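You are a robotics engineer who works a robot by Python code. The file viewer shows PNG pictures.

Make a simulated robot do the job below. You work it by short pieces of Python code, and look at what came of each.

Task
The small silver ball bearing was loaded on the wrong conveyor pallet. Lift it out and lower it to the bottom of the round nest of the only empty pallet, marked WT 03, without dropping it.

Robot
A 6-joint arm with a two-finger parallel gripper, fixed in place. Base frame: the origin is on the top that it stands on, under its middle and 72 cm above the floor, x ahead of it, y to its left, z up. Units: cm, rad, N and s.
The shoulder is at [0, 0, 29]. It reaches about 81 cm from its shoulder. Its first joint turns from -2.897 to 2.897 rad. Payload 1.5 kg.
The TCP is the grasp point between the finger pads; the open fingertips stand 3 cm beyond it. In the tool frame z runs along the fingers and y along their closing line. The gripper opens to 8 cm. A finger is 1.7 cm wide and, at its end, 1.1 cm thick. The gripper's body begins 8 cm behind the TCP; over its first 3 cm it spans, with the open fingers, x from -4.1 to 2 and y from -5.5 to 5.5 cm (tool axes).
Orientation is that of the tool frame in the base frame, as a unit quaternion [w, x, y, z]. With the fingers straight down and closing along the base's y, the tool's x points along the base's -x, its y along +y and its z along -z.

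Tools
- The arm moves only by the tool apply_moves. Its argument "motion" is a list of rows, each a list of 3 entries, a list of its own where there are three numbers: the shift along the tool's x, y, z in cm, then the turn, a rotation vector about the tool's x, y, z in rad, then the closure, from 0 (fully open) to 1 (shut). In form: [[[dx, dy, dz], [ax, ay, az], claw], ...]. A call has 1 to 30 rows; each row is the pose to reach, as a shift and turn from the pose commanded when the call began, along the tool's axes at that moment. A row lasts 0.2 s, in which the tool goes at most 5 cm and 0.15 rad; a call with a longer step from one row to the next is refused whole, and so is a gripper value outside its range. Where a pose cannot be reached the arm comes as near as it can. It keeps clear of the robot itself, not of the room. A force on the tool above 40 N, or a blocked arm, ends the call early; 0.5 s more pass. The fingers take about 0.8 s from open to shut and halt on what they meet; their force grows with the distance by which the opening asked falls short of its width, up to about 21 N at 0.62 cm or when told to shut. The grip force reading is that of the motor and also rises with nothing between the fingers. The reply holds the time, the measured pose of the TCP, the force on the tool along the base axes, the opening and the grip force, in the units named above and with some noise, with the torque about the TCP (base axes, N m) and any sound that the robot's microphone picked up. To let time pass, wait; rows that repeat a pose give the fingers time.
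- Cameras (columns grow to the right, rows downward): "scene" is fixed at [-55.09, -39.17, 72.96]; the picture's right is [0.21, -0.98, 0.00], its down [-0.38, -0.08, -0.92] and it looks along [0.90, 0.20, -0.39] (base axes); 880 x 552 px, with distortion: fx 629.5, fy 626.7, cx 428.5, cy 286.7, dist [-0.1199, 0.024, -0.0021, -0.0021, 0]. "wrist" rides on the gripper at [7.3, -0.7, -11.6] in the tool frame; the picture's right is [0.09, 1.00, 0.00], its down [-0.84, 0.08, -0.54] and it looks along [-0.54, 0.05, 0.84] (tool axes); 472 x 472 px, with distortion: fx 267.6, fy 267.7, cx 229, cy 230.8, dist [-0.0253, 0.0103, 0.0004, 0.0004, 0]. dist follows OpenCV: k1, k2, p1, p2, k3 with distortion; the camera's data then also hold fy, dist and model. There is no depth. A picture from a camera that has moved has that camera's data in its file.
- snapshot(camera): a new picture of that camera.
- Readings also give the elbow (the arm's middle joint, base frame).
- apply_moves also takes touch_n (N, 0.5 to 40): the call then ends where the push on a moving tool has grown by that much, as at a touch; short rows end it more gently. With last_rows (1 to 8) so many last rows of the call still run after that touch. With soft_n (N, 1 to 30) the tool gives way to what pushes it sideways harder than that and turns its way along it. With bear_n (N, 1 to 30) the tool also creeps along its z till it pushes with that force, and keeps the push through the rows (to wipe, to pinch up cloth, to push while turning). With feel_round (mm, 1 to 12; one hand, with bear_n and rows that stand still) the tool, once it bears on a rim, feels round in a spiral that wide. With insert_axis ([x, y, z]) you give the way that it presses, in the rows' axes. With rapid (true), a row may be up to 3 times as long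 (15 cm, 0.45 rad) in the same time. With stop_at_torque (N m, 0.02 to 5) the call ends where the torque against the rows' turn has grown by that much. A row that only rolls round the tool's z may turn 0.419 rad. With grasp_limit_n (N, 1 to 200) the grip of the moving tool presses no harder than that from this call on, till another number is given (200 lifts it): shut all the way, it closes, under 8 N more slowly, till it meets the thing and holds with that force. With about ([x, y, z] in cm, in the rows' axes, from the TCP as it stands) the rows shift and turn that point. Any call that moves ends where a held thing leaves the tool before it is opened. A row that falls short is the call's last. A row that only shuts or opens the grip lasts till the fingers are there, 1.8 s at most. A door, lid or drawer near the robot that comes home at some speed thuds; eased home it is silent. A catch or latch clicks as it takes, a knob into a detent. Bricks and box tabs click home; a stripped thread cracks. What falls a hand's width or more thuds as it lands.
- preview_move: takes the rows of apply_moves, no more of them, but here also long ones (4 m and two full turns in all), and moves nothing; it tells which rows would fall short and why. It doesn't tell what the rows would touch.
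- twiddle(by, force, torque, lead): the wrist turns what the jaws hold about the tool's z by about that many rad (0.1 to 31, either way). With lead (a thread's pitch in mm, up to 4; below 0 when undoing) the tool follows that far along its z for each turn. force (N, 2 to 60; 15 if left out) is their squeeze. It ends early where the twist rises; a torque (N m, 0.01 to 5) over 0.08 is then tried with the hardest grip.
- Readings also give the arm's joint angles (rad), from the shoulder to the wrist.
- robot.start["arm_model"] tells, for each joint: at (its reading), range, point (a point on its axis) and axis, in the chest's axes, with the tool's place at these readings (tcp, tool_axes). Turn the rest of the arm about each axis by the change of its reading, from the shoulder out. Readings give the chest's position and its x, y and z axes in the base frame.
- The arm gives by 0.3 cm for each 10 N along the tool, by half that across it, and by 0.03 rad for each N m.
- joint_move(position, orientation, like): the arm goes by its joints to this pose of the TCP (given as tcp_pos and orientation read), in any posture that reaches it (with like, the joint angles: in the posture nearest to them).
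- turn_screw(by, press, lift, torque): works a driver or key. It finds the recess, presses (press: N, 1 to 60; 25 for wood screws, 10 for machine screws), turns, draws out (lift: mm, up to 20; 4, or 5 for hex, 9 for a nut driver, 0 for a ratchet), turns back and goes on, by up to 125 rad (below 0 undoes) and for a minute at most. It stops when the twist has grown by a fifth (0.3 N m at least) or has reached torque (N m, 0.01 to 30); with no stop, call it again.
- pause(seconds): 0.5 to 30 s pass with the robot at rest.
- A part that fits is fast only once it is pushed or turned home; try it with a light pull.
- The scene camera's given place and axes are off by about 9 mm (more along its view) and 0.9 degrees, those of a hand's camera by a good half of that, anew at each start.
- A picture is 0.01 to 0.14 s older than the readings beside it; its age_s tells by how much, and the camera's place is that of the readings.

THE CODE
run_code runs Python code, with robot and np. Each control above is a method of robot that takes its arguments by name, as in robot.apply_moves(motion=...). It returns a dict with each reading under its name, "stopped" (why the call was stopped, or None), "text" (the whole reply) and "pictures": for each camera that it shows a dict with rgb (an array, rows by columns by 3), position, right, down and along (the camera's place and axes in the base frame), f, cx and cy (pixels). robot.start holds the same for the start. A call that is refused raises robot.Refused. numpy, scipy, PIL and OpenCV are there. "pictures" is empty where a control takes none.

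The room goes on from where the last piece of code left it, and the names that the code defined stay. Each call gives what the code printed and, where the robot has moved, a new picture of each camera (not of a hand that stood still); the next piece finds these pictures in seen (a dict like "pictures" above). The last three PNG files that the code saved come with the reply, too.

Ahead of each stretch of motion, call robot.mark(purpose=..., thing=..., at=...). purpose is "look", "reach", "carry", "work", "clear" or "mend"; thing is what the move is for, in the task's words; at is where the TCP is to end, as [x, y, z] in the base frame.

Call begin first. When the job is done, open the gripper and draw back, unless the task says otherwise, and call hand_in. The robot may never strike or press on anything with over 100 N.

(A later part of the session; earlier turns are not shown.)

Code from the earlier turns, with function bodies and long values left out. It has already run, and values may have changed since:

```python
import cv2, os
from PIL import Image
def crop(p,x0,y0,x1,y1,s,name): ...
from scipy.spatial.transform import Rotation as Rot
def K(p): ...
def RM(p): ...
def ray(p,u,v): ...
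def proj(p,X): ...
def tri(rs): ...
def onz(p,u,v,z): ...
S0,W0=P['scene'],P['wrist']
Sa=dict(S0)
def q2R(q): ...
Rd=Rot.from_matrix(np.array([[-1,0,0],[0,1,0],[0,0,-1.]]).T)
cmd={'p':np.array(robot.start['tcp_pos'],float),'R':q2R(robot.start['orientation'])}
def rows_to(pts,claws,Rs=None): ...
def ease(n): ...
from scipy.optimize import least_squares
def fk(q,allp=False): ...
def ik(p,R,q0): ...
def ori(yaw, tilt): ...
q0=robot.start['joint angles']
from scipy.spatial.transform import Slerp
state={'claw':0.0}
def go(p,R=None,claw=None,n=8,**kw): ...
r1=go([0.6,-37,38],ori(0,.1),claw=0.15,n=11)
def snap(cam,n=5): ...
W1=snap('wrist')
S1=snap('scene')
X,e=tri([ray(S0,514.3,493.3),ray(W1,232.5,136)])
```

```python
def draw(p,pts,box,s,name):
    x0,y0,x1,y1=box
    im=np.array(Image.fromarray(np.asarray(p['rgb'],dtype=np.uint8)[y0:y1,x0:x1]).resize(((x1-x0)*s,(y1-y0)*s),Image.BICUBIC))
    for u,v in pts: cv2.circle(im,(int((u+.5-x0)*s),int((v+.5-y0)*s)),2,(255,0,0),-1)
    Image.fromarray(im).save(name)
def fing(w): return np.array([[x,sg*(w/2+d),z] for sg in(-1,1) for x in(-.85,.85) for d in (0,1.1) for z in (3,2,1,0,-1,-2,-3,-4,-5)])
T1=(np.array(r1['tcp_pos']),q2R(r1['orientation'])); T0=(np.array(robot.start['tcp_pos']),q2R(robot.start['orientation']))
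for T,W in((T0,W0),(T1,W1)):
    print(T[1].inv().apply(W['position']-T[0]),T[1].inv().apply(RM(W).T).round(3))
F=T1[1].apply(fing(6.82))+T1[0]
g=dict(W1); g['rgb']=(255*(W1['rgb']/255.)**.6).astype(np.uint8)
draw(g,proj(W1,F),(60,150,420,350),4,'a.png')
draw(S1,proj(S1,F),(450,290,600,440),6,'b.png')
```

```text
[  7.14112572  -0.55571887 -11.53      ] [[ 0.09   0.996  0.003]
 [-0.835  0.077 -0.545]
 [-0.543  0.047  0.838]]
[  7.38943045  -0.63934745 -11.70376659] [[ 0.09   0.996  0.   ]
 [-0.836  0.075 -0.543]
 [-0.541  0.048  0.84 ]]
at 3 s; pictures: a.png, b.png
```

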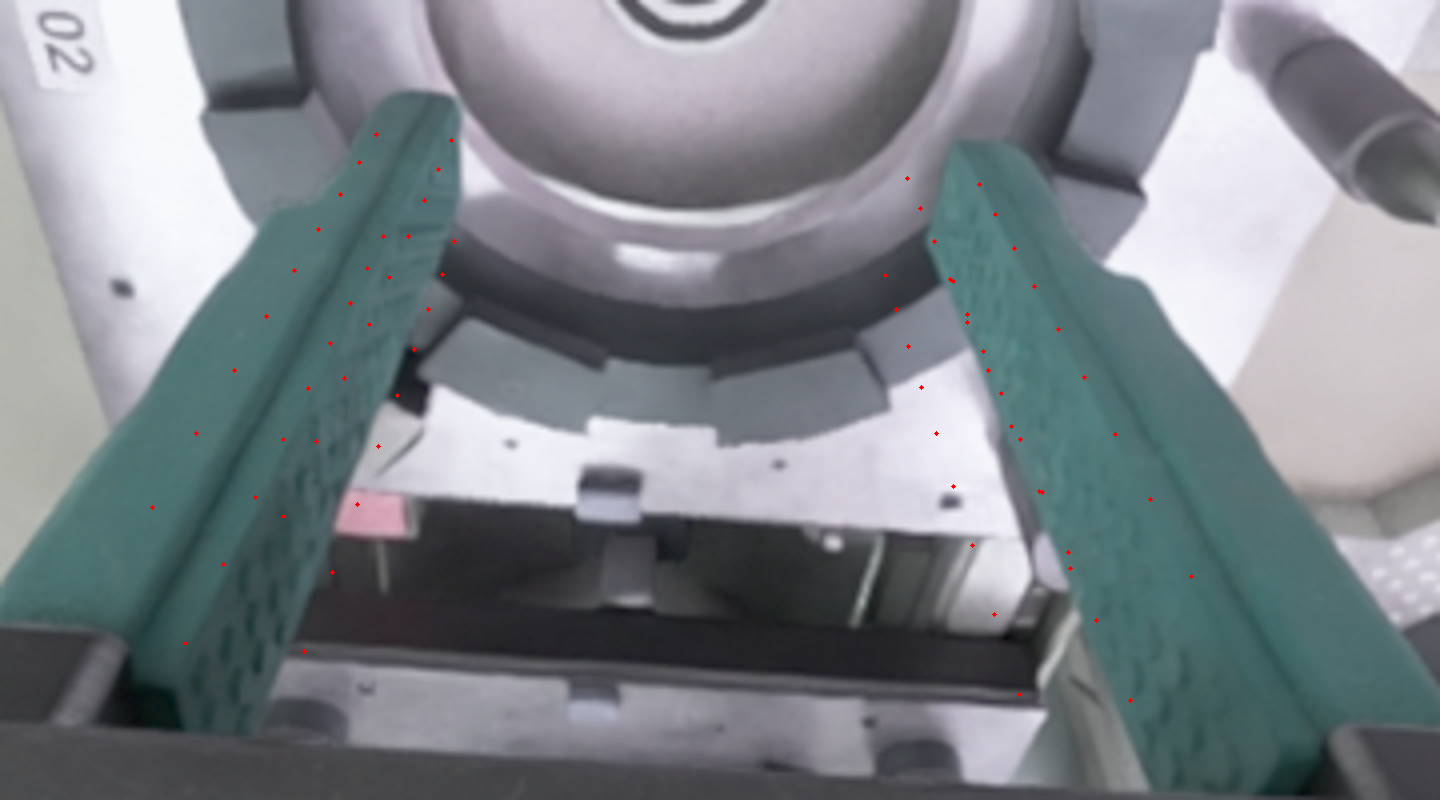

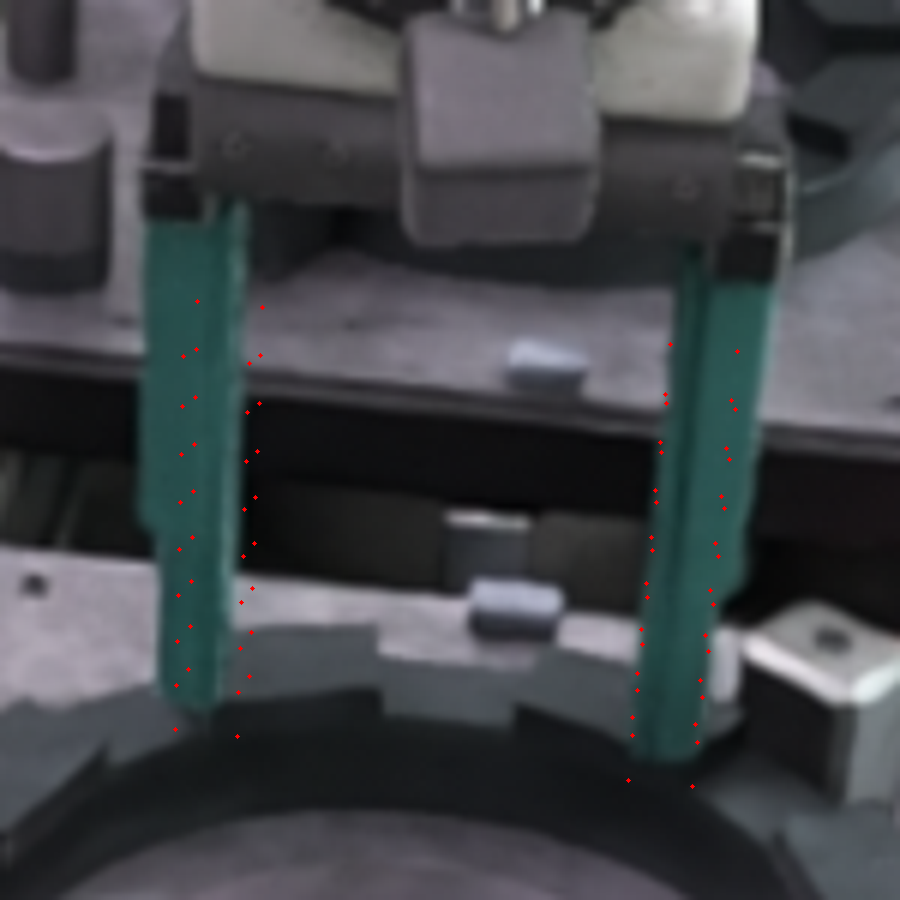

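```python
Rc=np.array([[0.09,0.996,0.001],[-0.836,0.076,-0.544],[-0.542,0.0475,0.839]]).T
U,_,Vt=np.linalg.svd(Rc); Rc=U@Vt; tc=np.array([7.3,-.68,-11.6])
def toolpose(W):
    U,_,Vt=np.linalg.svd(RM(W)); R=(U@Vt)@Rc.T; return np.array(W['position'])-R@tc,R
views={'W0':(np.array([18.95,-21.95,50.58]),Rd.as_matrix(),7.98),'W1':(*toolpose(W1),6.82)}
print(toolpose(W0)[0],views['W1'][0])
obs={
'A':{'S':(455.6,386.8),'W0':(188.6,99.7),'W1':(297.2,274.8)},
'B':{'W0':(142.6,85.3),'W1':(254.3,265.6)},
'C':{'W0':(74.3,79.3),'W1':(187.2,260.4)},
'D':{'S':(642.6,434.4),'W1':(90,221.5)},
'A2':{'S':(409.8,406.5),'W0':(232.7,47.5)},
'r1':{'S':(474.2,492.2),'W1':(304.2,46.8)},
'r2':{'S':(547.3,502.3),'W1':(187.6,33.2)},
'r3':{'S':(435.3,453.5),'W1':(353.6,136.5)},
'r4':{'S':(598.7,475.5),'W1':(115.2,113.5)},
'r5':{'S':(555.6,404),'W0':(53,23.5),'W1':(187.6,247)},
'blk':{'S':(440.3,481.5),'W1':(378,24.2)},
'pin':{'S':(391,409),'W1':(422.6,203)},
'blk2':{'S':(588.6,396.2),'W0':(8.2,29.3)},
'FL':{'S':(433.2,370.2),'W0':(209,78.3)},
'3NL':{'S':(457.2,312.2),'W0':(202.3,222.7)},
'3NR':{'S':(617.7,326.7),'W0':(27.2,208.7)},
'3FL':{'S':(479.8,257.7),'W0':(197.7,330.5)},
'3blk':{'S':(494,303),'W0':(162.7,237.5)},
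'3h':{'S':(599,356.7),'W0':(56,182)},
'brg':{'S':(514.2,493.2),'W1':(232.6,138.3)},
}
# fingertip end, middle of the edge on the camera's side; (view, camera, side, pixel)
fobs=[('W1','W',-1,(164.5,172.7)),('W1','W',1,(306.5,185)),('W1','S',1,(481.5,407.7)),('W1','S',-1,(560.7,416.5)),('W0','S',1,(382,224.5)),('W0','S',-1,(454.7,229.7)),('W0','W',-1,(154.5,171.5)),('W0','W',1,(317,186))]
def cams(x,views):
    S=dict(S0); R=Rot.from_rotvec(x[3:6]).as_matrix()@RM(S0); S['position']=S0['position']+x[:3]; S['right'],S['down'],S['along']=R.T
    out={'S':S}; tp={}
    for i,(k,(p,Rt,w)) in enumerate(views.items()):
        d=x[12+6*i:18+6*i]; p=p+d[:3]; Rt=Rot.from_rotvec(d[3:]).as_matrix()@Rt; tp[k]=(p,Rt,w)
        W=dict(W0); W['position']=p+Rt@(tc+x[6:9]); W['right'],W['down'],W['along']=(Rt@Rot.from_rotvec(x[9:12]).as_matrix()@Rc).T; out[k]=W
    return out,tp
def ba(show=True):
    names=list(obs); n0=12+6*len(views)
    C,_=cams(np.zeros(n0),views)
    X0=[tri([ray(C[c],*uv) for c,uv in obs[n].items()])[0] for n in names]
    def f(x):
        C,tp=cams(x,views); r=[x[:3]/.6,x[3:6]/.01,x[6:9]/.35,x[9:12]/.006]
        for i in range(len(views)): r+=[x[12+6*i:15+6*i]/.06,x[15+6*i:18+6*i]/.002]
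        for i,n in enumerate(names):
            for c,uv in obs[n].items(): r.append((proj(C[c],x[n0+3*i:n0+3*i+3])[0]-uv)/.6)
        for v,c,sg,uv in fobs:
            p,Rt,w=tp[v]; r.append((proj(C['S' if c=='S' else v],p+Rt@np.array([.8,sg*(w/2+.6),2.95]))[0]-uv)/1.3)
        return np.concatenate(r)
    s=least_squares(f,np.r_[np.zeros(n0),np.ravel(X0)],loss='soft_l1',f_scale=2)
    sd=np.sqrt(np.diag(np.linalg.inv(s.jac.T@s.jac)))
    print('cost',s.cost,'cam',s.x[:12].round(3)); print('finger res',s.fun[-2*len(fobs):].round(1))
    PT={n:s.x[n0+3*i:n0+3*i+3] for i,n in enumerate(names)}; C,tp=cams(s.x,views)
    if show:
        for i,n in enumerate(names): print(n,PT[n].round(2),sd[n0+3*i:n0+3*i+3].round(2),[np.linalg.norm(proj(C[c],PT[n])[0]-uv).round(1).item() for c,uv in obs[n].items()])
    return s.x,C,PT
xs,C,PT=ba()
z=PT['brg'][2]
print([onz(C['W1'],u,v,z).round(2) for u,v in((207.3,137),(257.7,137),(232.5,112),(232.5,163))])
```

```text
[ 19.03319315 -21.85217246  50.53818583] [  0.73722564 -36.91222115  37.96418437]
cost 12.201340623330328 cam [ 1.587e+00  2.030e-01 -1.122e+00 -8.000e-03  5.000e-03  1.000e-03
 -8.130e-01 -1.990e-01  2.440e-01  3.000e-03  1.000e-03 -1.000e-03]
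finger res [ 0.4 -0.  -0.6 -0.  -0.2 -0.6 -0.4 -0.3 -0.5  0.2 -0.4  0.3  0.1  0.2
 -1.  -0.1]
A [ 17.09 -27.47  26.03] [0.15 0.11 0.16] [0.3, 0.2, 0.1]
B [ 16.01 -32.99  26.08] [0.15 0.11 0.18] [0.1, 0.1]
C [ 16.05 -41.03  26.03] [0.17 0.12 0.19] [0.1, 0.1]
D [ 11.38 -51.4   25.98] [0.26 0.18 0.29] [0.1, 0.1]
A2 [ 11.31 -22.62  25.97] [0.15 0.11 0.17] [0.4, 0.4]
r1 [ -5.99 -33.41  28.98] [0.1  0.09 0.18] [0.2, 0.1]
r2 [ -6.01 -40.49  29.03] [0.1  0.09 0.18] [0.3, 0.2]
r3 [ -1.02 -28.44  29.07] [0.11 0.1  0.18] [0.0, 0.0]
r4 [ -0.98 -45.55  29.03] [0.12 0.11 0.2 ] [0.4, 0.3]
r5 [ 11.02 -40.54  29.16] [0.15 0.1  0.16] [0.7, 0.3, 0.3]
blk [ -7.41 -30.27  30.97] [0.09 0.1  0.17] [0.3, 0.1]
pin [  2.52 -22.63  31.54] [0.14 0.13 0.18] [0.2, 0.1]
blk2 [ 11.9  -44.4   30.22] [0.15 0.12 0.17] [0.3, 0.2]
FL [ 14.36 -24.9   29.89] [0.13 0.1  0.16] [0.1, 0.1]
3NL [ 32.23 -24.89  29.73] [0.25 0.14 0.26] [0.2, 0.1]
3NR [ 32.05 -48.92  30.01] [0.24 0.19 0.24] [0.0, 0.0]
3FL [ 56.18 -24.92  29.77] [0.79 0.21 0.5 ] [0.1, 0.1]
3blk [ 34.48 -30.27  30.86] [0.27 0.14 0.26] [0.4, 0.4]
3h [ 29.62 -46.59  25.98] [0.24 0.18 0.25] [0.1, 0.1]
brg [  2.43 -36.98  22.1 ] [0.16 0.1  0.25] [0.0, 0.0]
[array([  2.54, -39.5 ,  22.1 ]), array([  2.06, -34.52,  22.1 ]), array([ -0.04, -37.24,  22.1 ]), array([  5.04, -36.73,  22.1 ])]
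at 3 s; pictures: none, as the robot has not moved
```

```python
W1=snap('wrist',12)
def gam(p,g=.5):
    q=dict(p); q['rgb']=(255*(np.asarray(p['rgb'])/255.)**g).astype(np.uint8); return q
crop(gam(W1),198,100,268,170,14,'a.png')
crop(gam(Sa),490,475,540,510,20,'b.png')
crop(gam(W0,.8),100,225,200,325,9,'c.png')
```

```text
at 3 s; pictures: a.png, b.png, c.png
```

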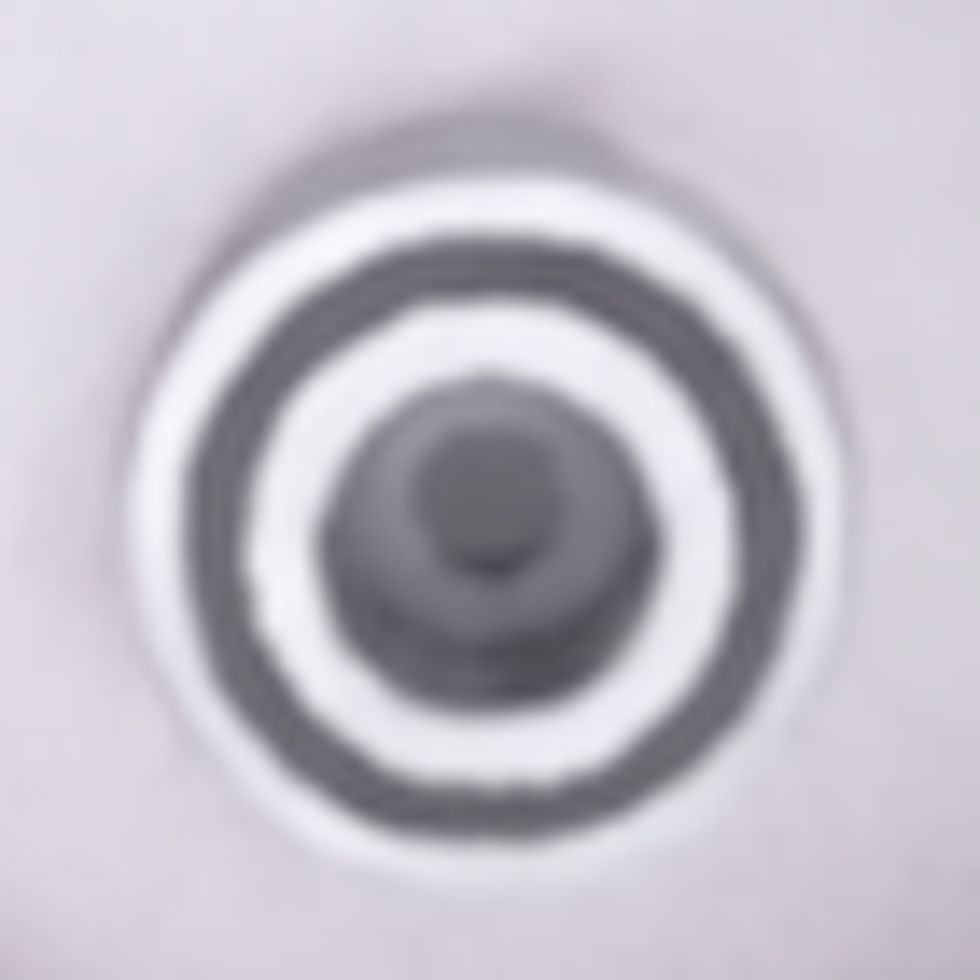

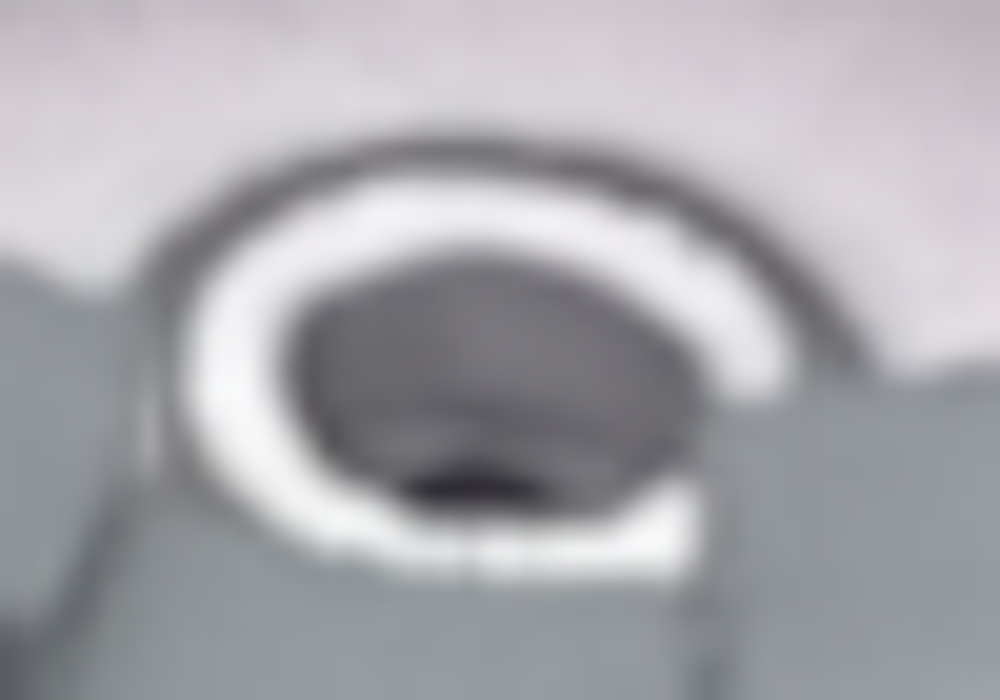

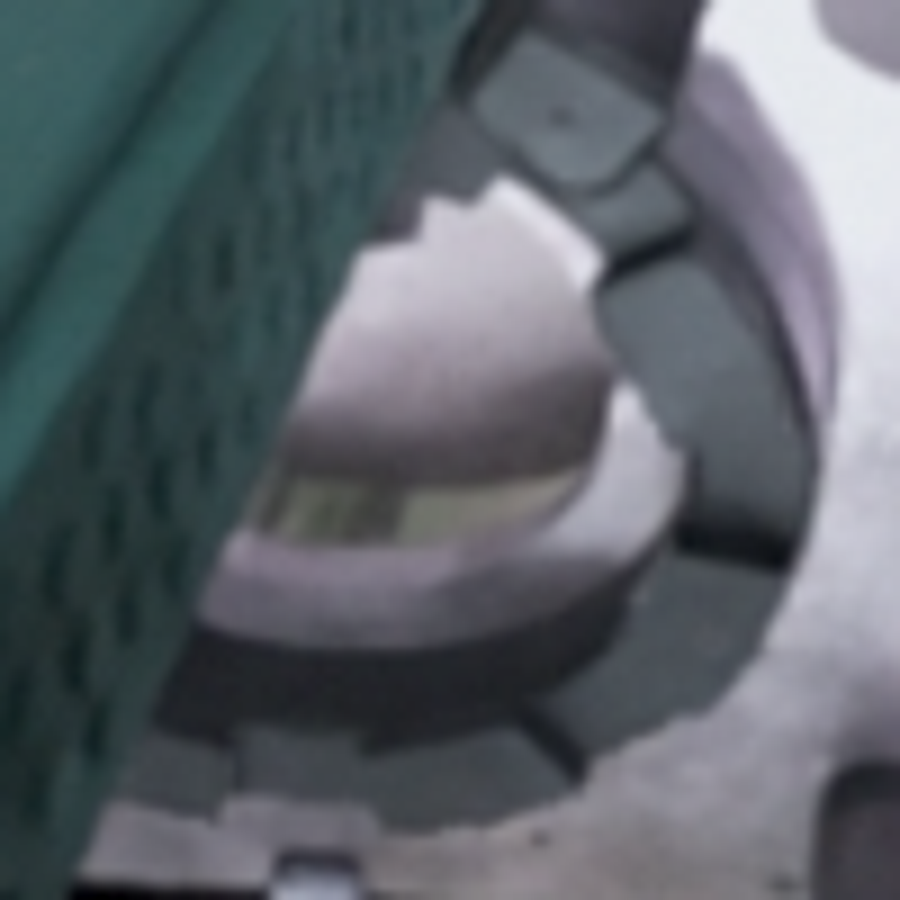

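```python
robot.mark(purpose='reach',thing='small silver ball bearing',at=[2.2,-37,24.05])
r2=go([1.95,-37,26.6],n=7)
W2=snap('wrist',8); S2=snap('scene')
print(toolpose(W2)[0],Rot.from_matrix(toolpose(W2)[1]@ori(0,.1).as_matrix().T).as_rotvec())
crop(gam(W2,.8),130,60,340,250,5,'a.png')
crop(W2,0,0,472,360,3,'b.png')
crop(S2,430,380,620,552,5,'c.png')
```

```text
time_s: 4.6
tcp_pos: [2.18, -37.16, 26.68]
orientation: [0.05, 0.0, 0.999, -0.002]
wrist_force: [0.3, 0.8, 0.3]
moment: [0.02, 0.05, 0.02]
gripper_width: 6.82
gripper_force: 0.0
joint angles: [1.574, 0.243, 0.0, 1.738, -0.278, 1.368, -2.005]
elbow: [-0.38, -9.97, 57.4]
joints allow a turn about the tool's z of: [4.887, -0.873]
chest position: [-0.03, -0.09, 29.0]
chest axes: [[1.0, 0.0, 0.0], [0.0, 1.0, 0.0], [0.0, 0.0, 1.0]]
[  2.07415042 -37.10130863  26.6069712 ] [-0.00200259  0.00338146  0.00123479]
at 5 s; pictures: scene, wrist, a.png, b.png, c.png
```

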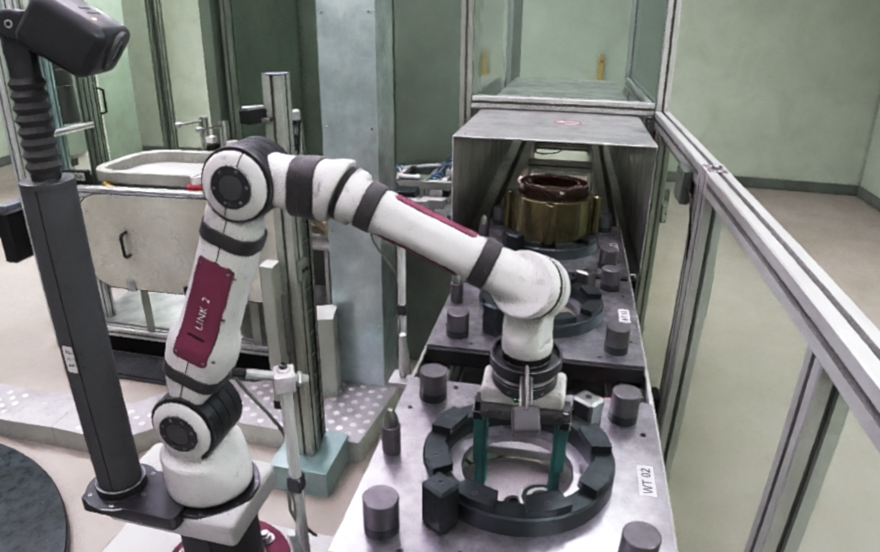

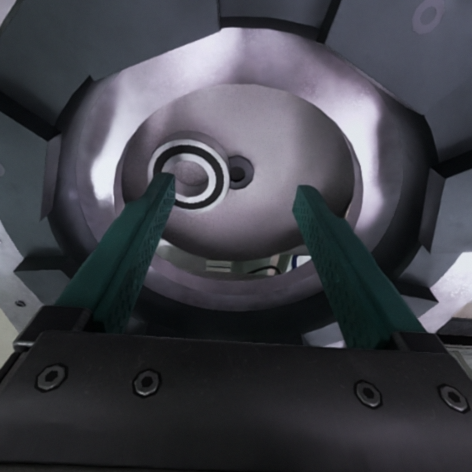

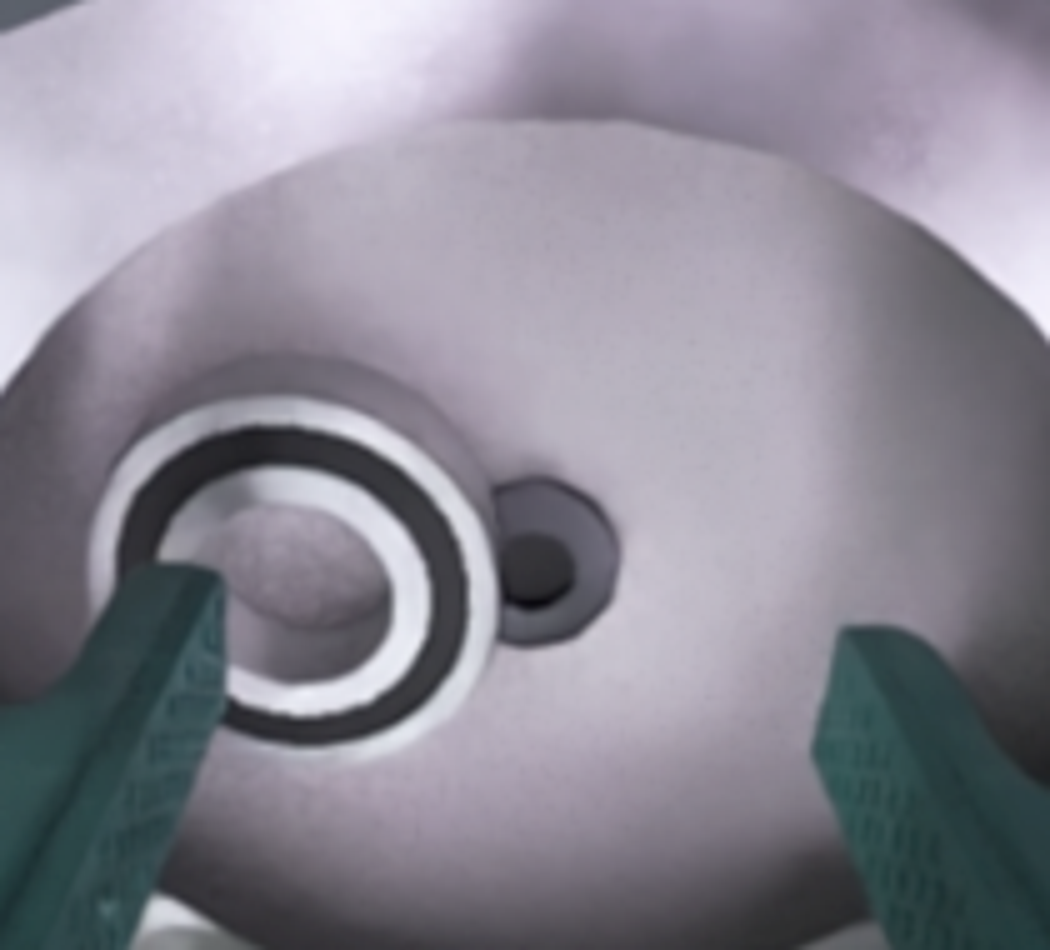

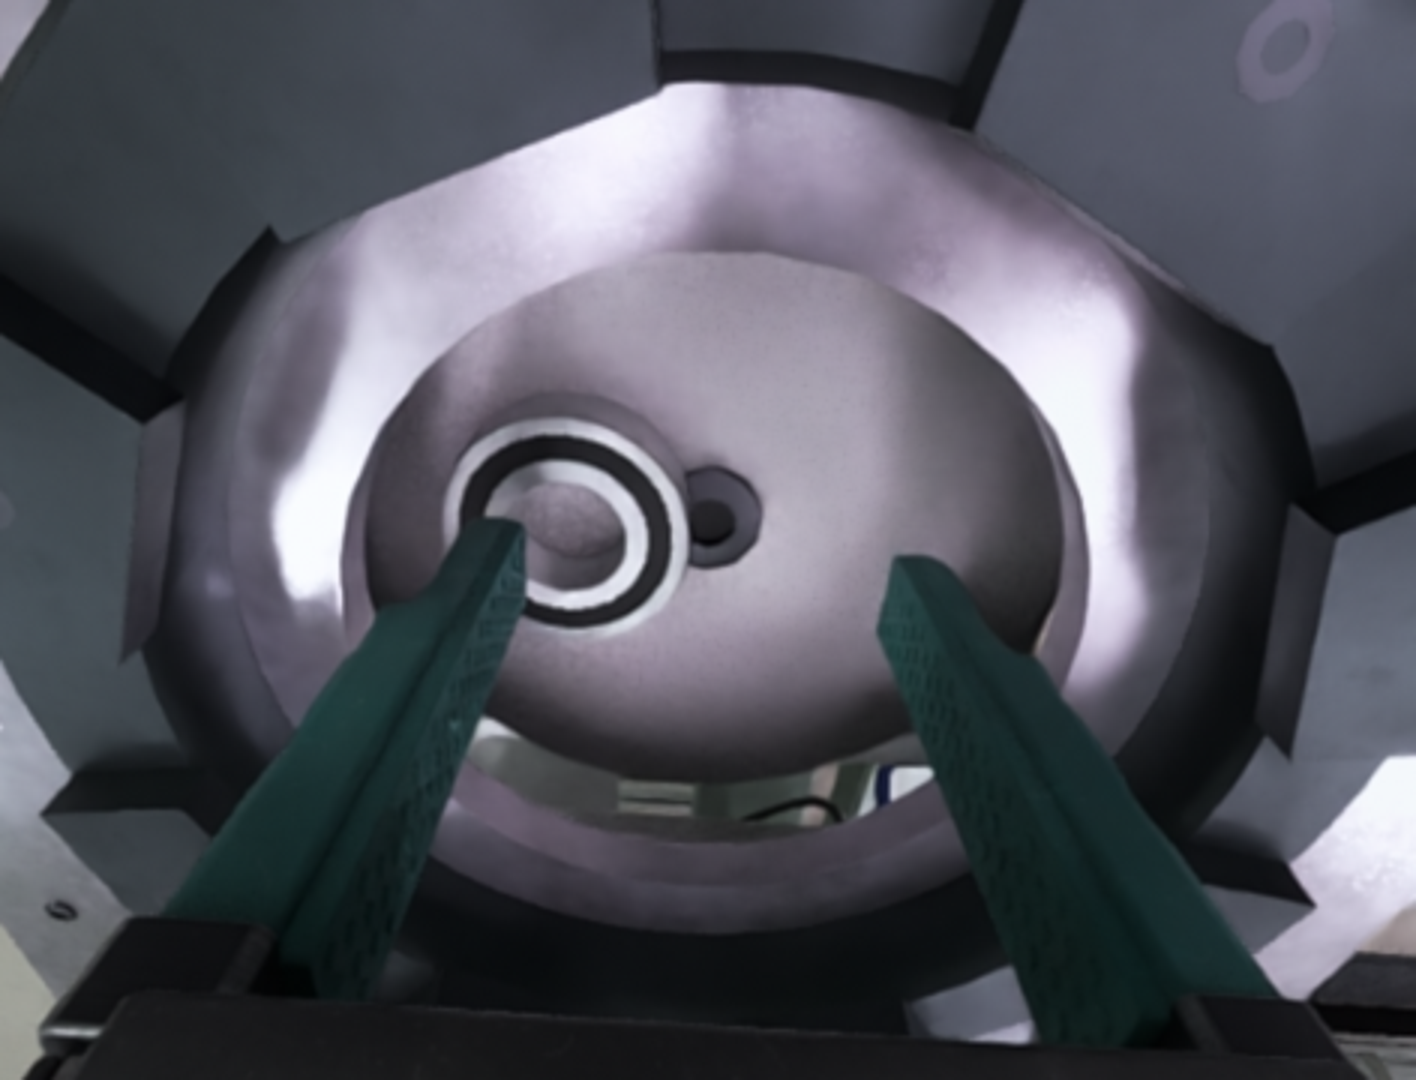

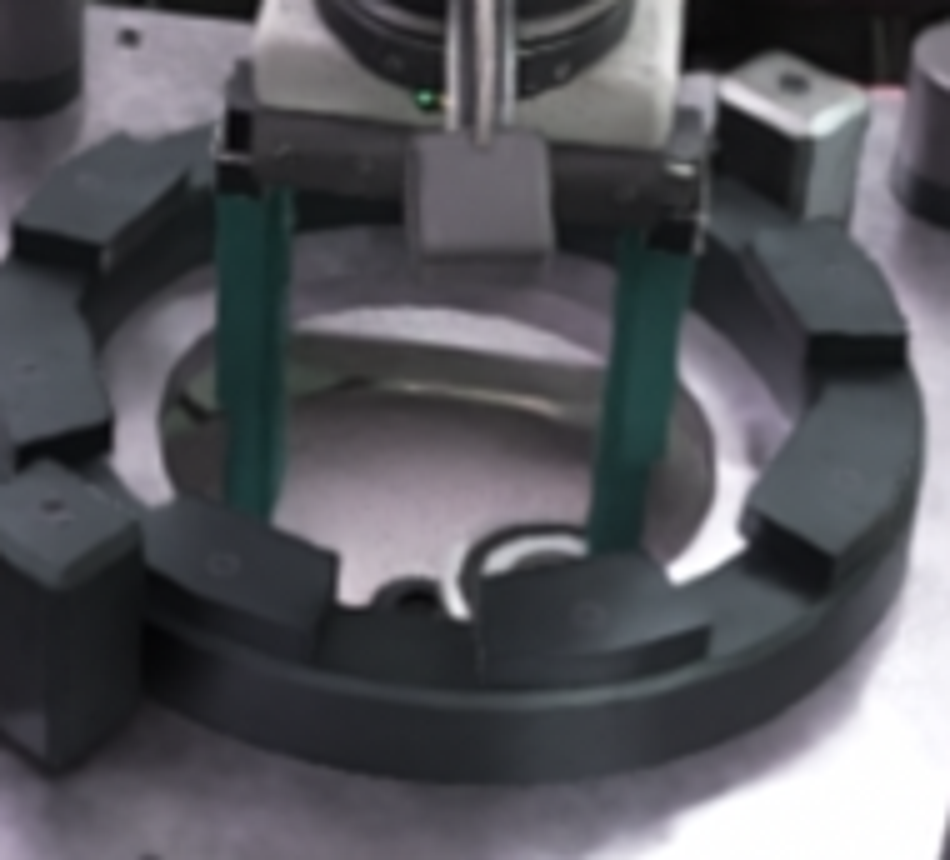

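```python
W2b=snap('wrist',8)
print('diff',np.abs(W2b['rgb'].astype(float)-W2['rgb'])[120:220,140:260].mean())
views['W2']=(*toolpose(W2b),6.82)
obs['r1']['W2']=(428,14.5); obs['D']['W2']=(20,303)
obs['scr']={'W1':(232.4,135.3),'W2':(236.5,173.7),'S':(512.3,501.3)}
xs,C,PT=ba()
C['W2']['rgb']=W2b['rgb']
def edgefit(W,Cm,c0,r0,z,sign,angs,span=.22):
    from scipy.ndimage import map_coordinates,gaussian_filter1d
    g=np.asarray(W['rgb'],float).mean(2); c=np.array(c0,float); r=r0
    for it in range(3):
        pts=[]
        for a in angs:
            rr=np.linspace(r-span,r+span,45); X=np.c_[c[0]+rr*np.cos(a),c[1]+rr*np.sin(a),np.full(45,z)]
            uv=proj(Cm,X); d=np.gradient(gaussian_filter1d(map_coordinates(g,[uv[:,1],uv[:,0]],order=3),2))*sign
            pts.append(X[np.argmax(d),:2])
        pts=np.array(pts); s=least_squares(lambda x:np.linalg.norm(pts-x[:2],axis=1)-x[2],[*c,r],loss='soft_l1',f_scale=.03); c=s.x[:2]; r=s.x[2]
    return c,r,np.std(s.fun)
z=PT['brg'][2]
c0=onz(C['W2'],188.5,178.5,z); print(c0)
print('seal W2',edgefit(W2b,C['W2'],c0[:2],2.2,z,1,np.radians(np.arange(-20,245,10))))
print('seal W1',edgefit(W1,C['W1'],PT['brg'][:2],2.2,z,1,np.radians(np.arange(0,360,10))))
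print('outer W2',edgefit(W2b,C['W2'],c0[:2],2.55,z,-1,np.radians(np.arange(40,260,10))))
def circ(c,r,z,n=36): a=np.linspace(0,2*np.pi,n,endpoint=False); return np.c_[c[0]+r*np.cos(a),c[1]+r*np.sin(a),np.full(n,z)]
draw(gam(W2b,.8),proj(C['W2'],np.r_[circ(c0,2.6,z),circ(c0,2.6,z-1.5),circ([2.5,-37],6.2,26),circ([2.5,-37],6.2,25)]),(100,60,380,320),4,'a.png')
```

```text
diff 1.49625
cost 14.309711828521426 cam [ 1.769e+00  2.340e-01 -1.081e+00 -9.000e-03  7.000e-03  1.000e-03
 -8.200e-01 -2.060e-01  2.540e-01  2.000e-03  1.000e-03 -1.000e-03]
finger res [ 0.4 -0.  -0.5  0.  -0.3 -0.5 -0.4 -0.1 -0.5  0.1 -0.3  0.3  0.1  0.2
 -1.  -0. ]
A [ 17.07 -27.47  26.06] [0.14 0.09 0.14] [0.2, 0.2, 0.1]
B [ 15.99 -32.98  26.11] [0.14 0.09 0.17] [0.0, 0.0]
C [ 16.04 -41.01  26.06] [0.16 0.1  0.18] [0.1, 0.1]
D [ 11.35 -51.36  26.04] [0.19 0.13 0.18] [0.2, 0.1, 0.0]
A2 [ 11.3  -22.64  26.  ] [0.13 0.09 0.16] [0.3, 0.3]
r1 [ -6.02 -33.42  29.12] [0.08 0.08 0.14] [0.2, 0.4, 0.1]
r2 [ -6.02 -40.48  29.13] [0.08 0.07 0.15] [0.4, 0.2]
r3 [ -1.05 -28.46  29.16] [0.1  0.09 0.16] [0.0, 0.0]
r4 [ -1.   -45.52  29.12] [0.11 0.09 0.17] [0.3, 0.2]
r5 [ 11.01 -40.53  29.19] [0.13 0.08 0.14] [0.8, 0.3, 0.3]
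blk [ -7.42 -30.29  31.06] [0.08 0.09 0.14] [0.3, 0.2]
pin [  2.47 -22.66  31.62] [0.13 0.12 0.16] [0.3, 0.2]
blk2 [ 11.9  -44.37  30.26] [0.14 0.1  0.15] [0.3, 0.2]
FL [ 14.35 -24.91  29.9 ] [0.12 0.09 0.15] [0.2, 0.1]
3NL [ 32.22 -24.9   29.7 ] [0.24 0.13 0.24] [0.1, 0.1]
3NR [ 32.03 -48.89  30.02] [0.22 0.16 0.21] [0.0, 0.0]
3FL [ 56.25 -24.91  29.68] [0.74 0.21 0.47] [0.1, 0.1]
3blk [ 34.47 -30.27  30.83] [0.25 0.14 0.24] [0.4, 0.4]
3h [ 29.6  -46.57  26.  ] [0.22 0.15 0.22] [0.2, 0.1]
brg [  2.4  -36.98  22.2 ] [0.14 0.08 0.22] [0.1, 0.0]
scr [  2.62 -36.94  20.76] [0.13 0.07 0.23] [0.4, 0.3, 0.9]
[  2.54889864 -39.9892392   22.19560681]
seal W2 (array([  2.60229281, -40.01460588]), np.float64(2.222959454933171), np.float64(0.008112474157495875))
seal W1 (array([  2.47510499, -36.96795798]), np.float64(2.2067694156654447), np.float64(0.013917337161452279))
outer W2 (array([  2.60069511, -40.00833135]), np.float64(2.5369499562214957), np.float64(0.01276254009420924))
at 5 s; pictures: a.png
```

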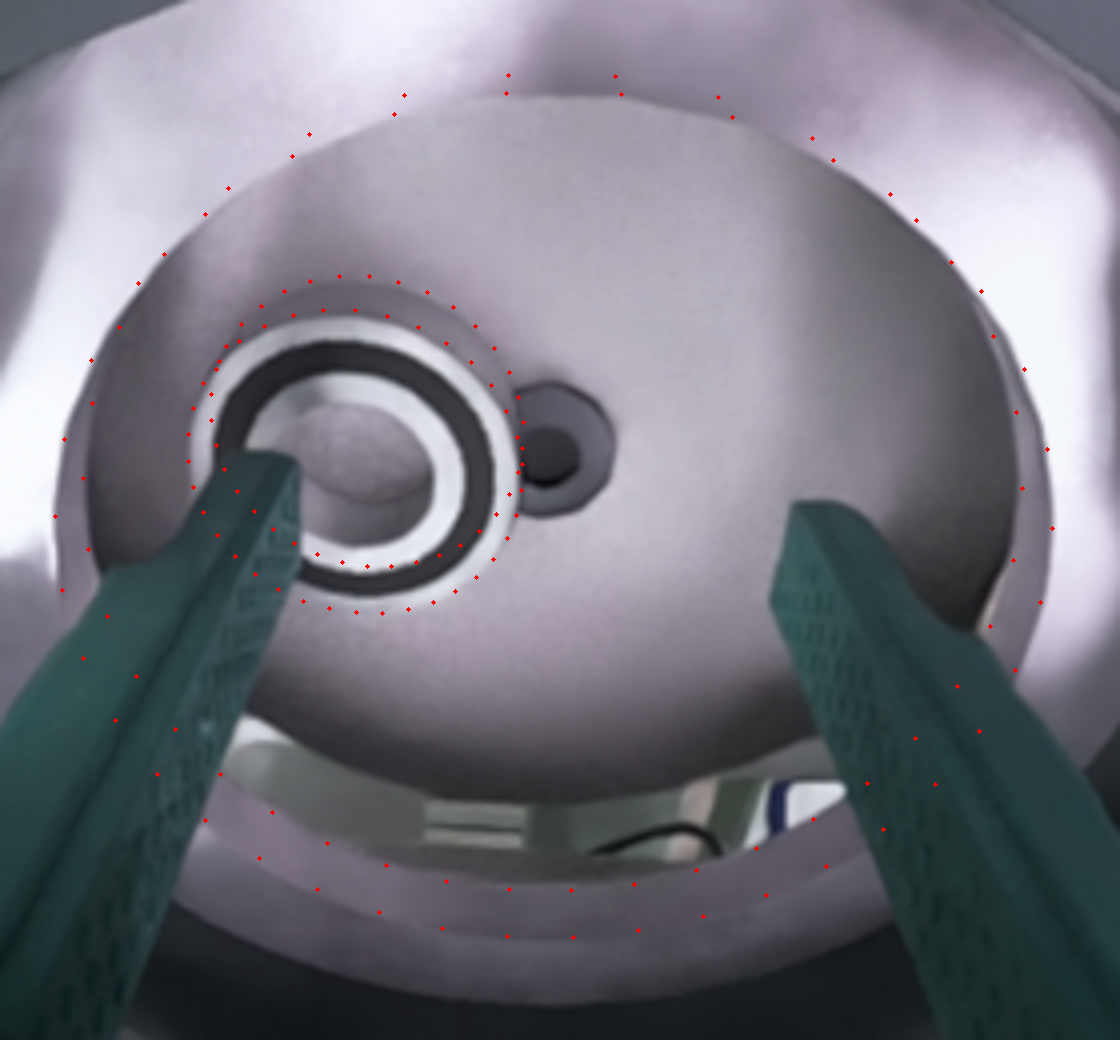

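```python
print('hole low',edgefit(W2b,C['W2'],[2.55,-37],6.15,25,1,np.radians(np.r_[np.arange(-25,30,5),np.arange(85,125,5),np.arange(235,275,5)])))
q2=r2['joint angles']
for t in (.15,.2):
  print('tilt',t)
  for p,yaw,tt in [([2.58,-39,26.4],-np.pi/2,t),([2.58,-39.4,24],-np.pi/2,t),([2.58,-37,35],-np.pi/2,t),([20,-37,37],-1.1,t),([36,-37,36],-.8,t),([40,-37,35],-.75,t),([42,-36.5,33],-.7,t),([43,-36.5,30],-.7,t),([44,-36.7,24],-.7,t)]:
    q,e=ik(np.array(p),ori(yaw,tt),q2); print(p,yaw,q.round(2),round(e,2))
p,Rt,w=cams(xs,views)[1]['W2']
F=np.array([[x,sg*(w/2+d),z] for sg in(-1,1) for x,d in((-.85,0),(.85,0),(.85,1.1),(.85,1.65)) for z in (3,2,1,0,-1,-2,-3,-4,-5,-6)])
draw(gam(W1,.6),proj(C['W2'],F@Rt.T+p),(60,150,420,350),4,'a.png')
```

```text
hole low (array([  2.38125884, -37.06274719]), np.float64(6.164648477750495), np.float64(0.07956089260274332))
tilt 0.15
[2.58, -39, 26.4] -1.5707963267948966 [ 1.5   0.21  0.    1.8  -0.33  1.16 -0.24] 0.0
[2.58, -39.4, 24] -1.5707963267948966 [ 1.5   0.25  0.    1.84 -0.3   1.06 -0.21] 0.0
[2.58, -37, 35] -1.5707963267948966 [ 1.49  0.09  0.    1.64 -0.45  1.5  -0.36] 0.0
[20, -37, 37] -1.1 [ 1.07  0.26  0.    1.35 -0.5   1.66 -0.47] 0.0
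[36, -37, 36] -0.8 [ 0.8   0.68  0.    0.71 -0.63  1.95 -0.63] 0.0
[40, -37, 35] -0.75 [ 0.75  0.97  0.    0.21 -0.84  2.29 -0.83] 0.09
[42, -36.5, 33] -0.7 [ 0.72  1.01  0.    0.21 -0.79  2.22 -0.81] 0.16
[43, -36.5, 30] -0.7 [ 0.7   0.95  0.    0.44 -0.64  1.96 -0.65] 0.0
[44, -36.7, 24] -0.7 [ 0.69  0.93  0.    0.69 -0.49  1.64 -0.49] 0.0
tilt 0.2
[2.58, -39, 26.4] -1.5707963267948966 [ 1.5   0.17  0.    1.85 -0.31  1.07 -0.2 ] 0.0
[2.58, -39.4, 24] -1.5707963267948966 [ 1.5   0.22  0.    1.89 -0.28  0.98 -0.18] 0.0
[2.58, -37, 35] -1.5707963267948966 [ 1.49  0.05  0.    1.69 -0.42  1.42 -0.32] 0.0
[20, -37, 37] -1.1 [ 1.07  0.22  0.    1.41 -0.47  1.57 -0.43] 0.0
[36, -37, 36] -0.8 [ 0.8   0.61  0.    0.84 -0.56  1.79 -0.56] 0.0
[40, -37, 35] -0.75 [ 0.75  0.78  0.    0.57 -0.63  1.93 -0.62] 0.0
[42, -36.5, 33] -0.7 [ 0.72  0.83  0.    0.55 -0.6   1.89 -0.62] 0.0
[43, -36.5, 30] -0.7 [ 0.7   0.84  0.    0.66 -0.54  1.74 -0.54] 0.0
[44, -36.7, 24] -0.7 [ 0.69  0.86  0.    0.83 -0.43  1.49 -0.43] 0.0
at 5 s; pictures: a.png
```

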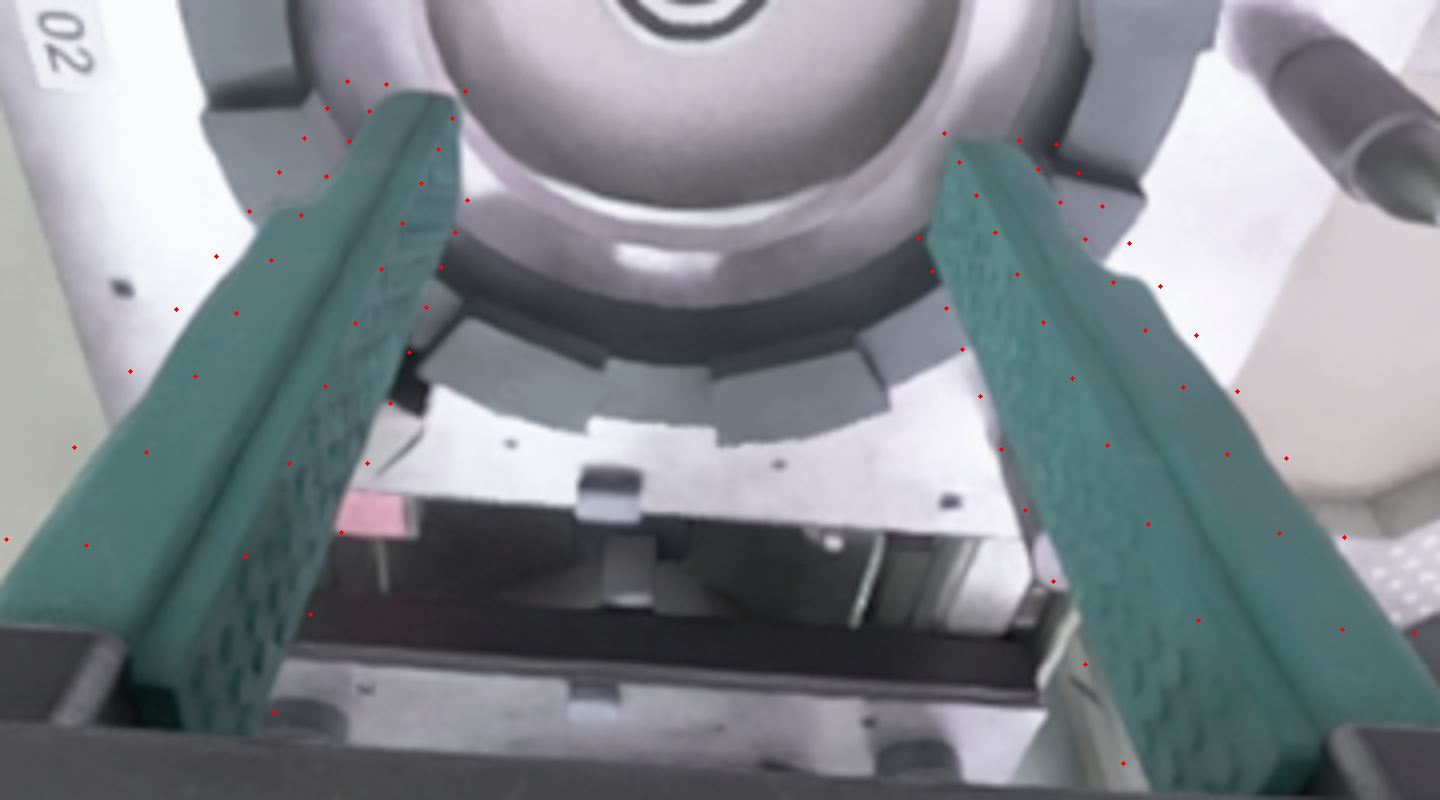

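```python
def ease(n):
    v=np.minimum(np.minimum(np.arange(1,n+1),np.arange(n,0,-1)),2.6); return np.cumsum(v)/v.sum()
robot.mark(purpose='reach',thing='small silver ball bearing',at=[2.55,-39.5,24.1])
r3=go([2.55,-39.0,26.3],ori(-np.pi/2,.2),claw=0.24,n=13)
W3=snap('wrist',8); S3=snap('scene')
views['W3']=(*toolpose(W3),r3['gripper_width']); print(views['W3'][0])
C3,_=cams(np.r_[xs[:12],np.zeros(6*len(views))],views)
draw(gam(W3,.8),proj(C3['W3'],np.r_[circ([2.6,-40.01],2.55,22.2),circ([2.5,-37],6.15,26),circ([2.5,-37],6.15,25),[PT['scr']]]),(80,30,400,320),4,'a.png')
crop(S3,430,380,620,552,5,'c.png')
```

```text
time_s: 7.6
tcp_pos: [2.83, -39.09, 26.2]
orientation: [0.068, 0.706, 0.701, -0.07]
wrist_force: [0.1, 0.8, 0.1]
moment: [0.0, 0.01, 0.03]
gripper_width: 6.1
gripper_force: 0.2
joint angles: [1.487, 0.18, 0.0, 1.85, -0.316, 1.073, -0.185]
elbow: [0.55, -8.3, 58.0]
joints allow a turn about the tool's z of: [3.142, -2.793]
chest position: [-0.03, -0.09, 29.0]
chest axes: [[1.0, 0.0, 0.0], [0.0, 1.0, 0.0], [0.0, 0.0, 1.0]]
[  2.81535289 -39.05871431  26.06955188]
at 8 s; pictures: scene, wrist, a.png, c.png
```

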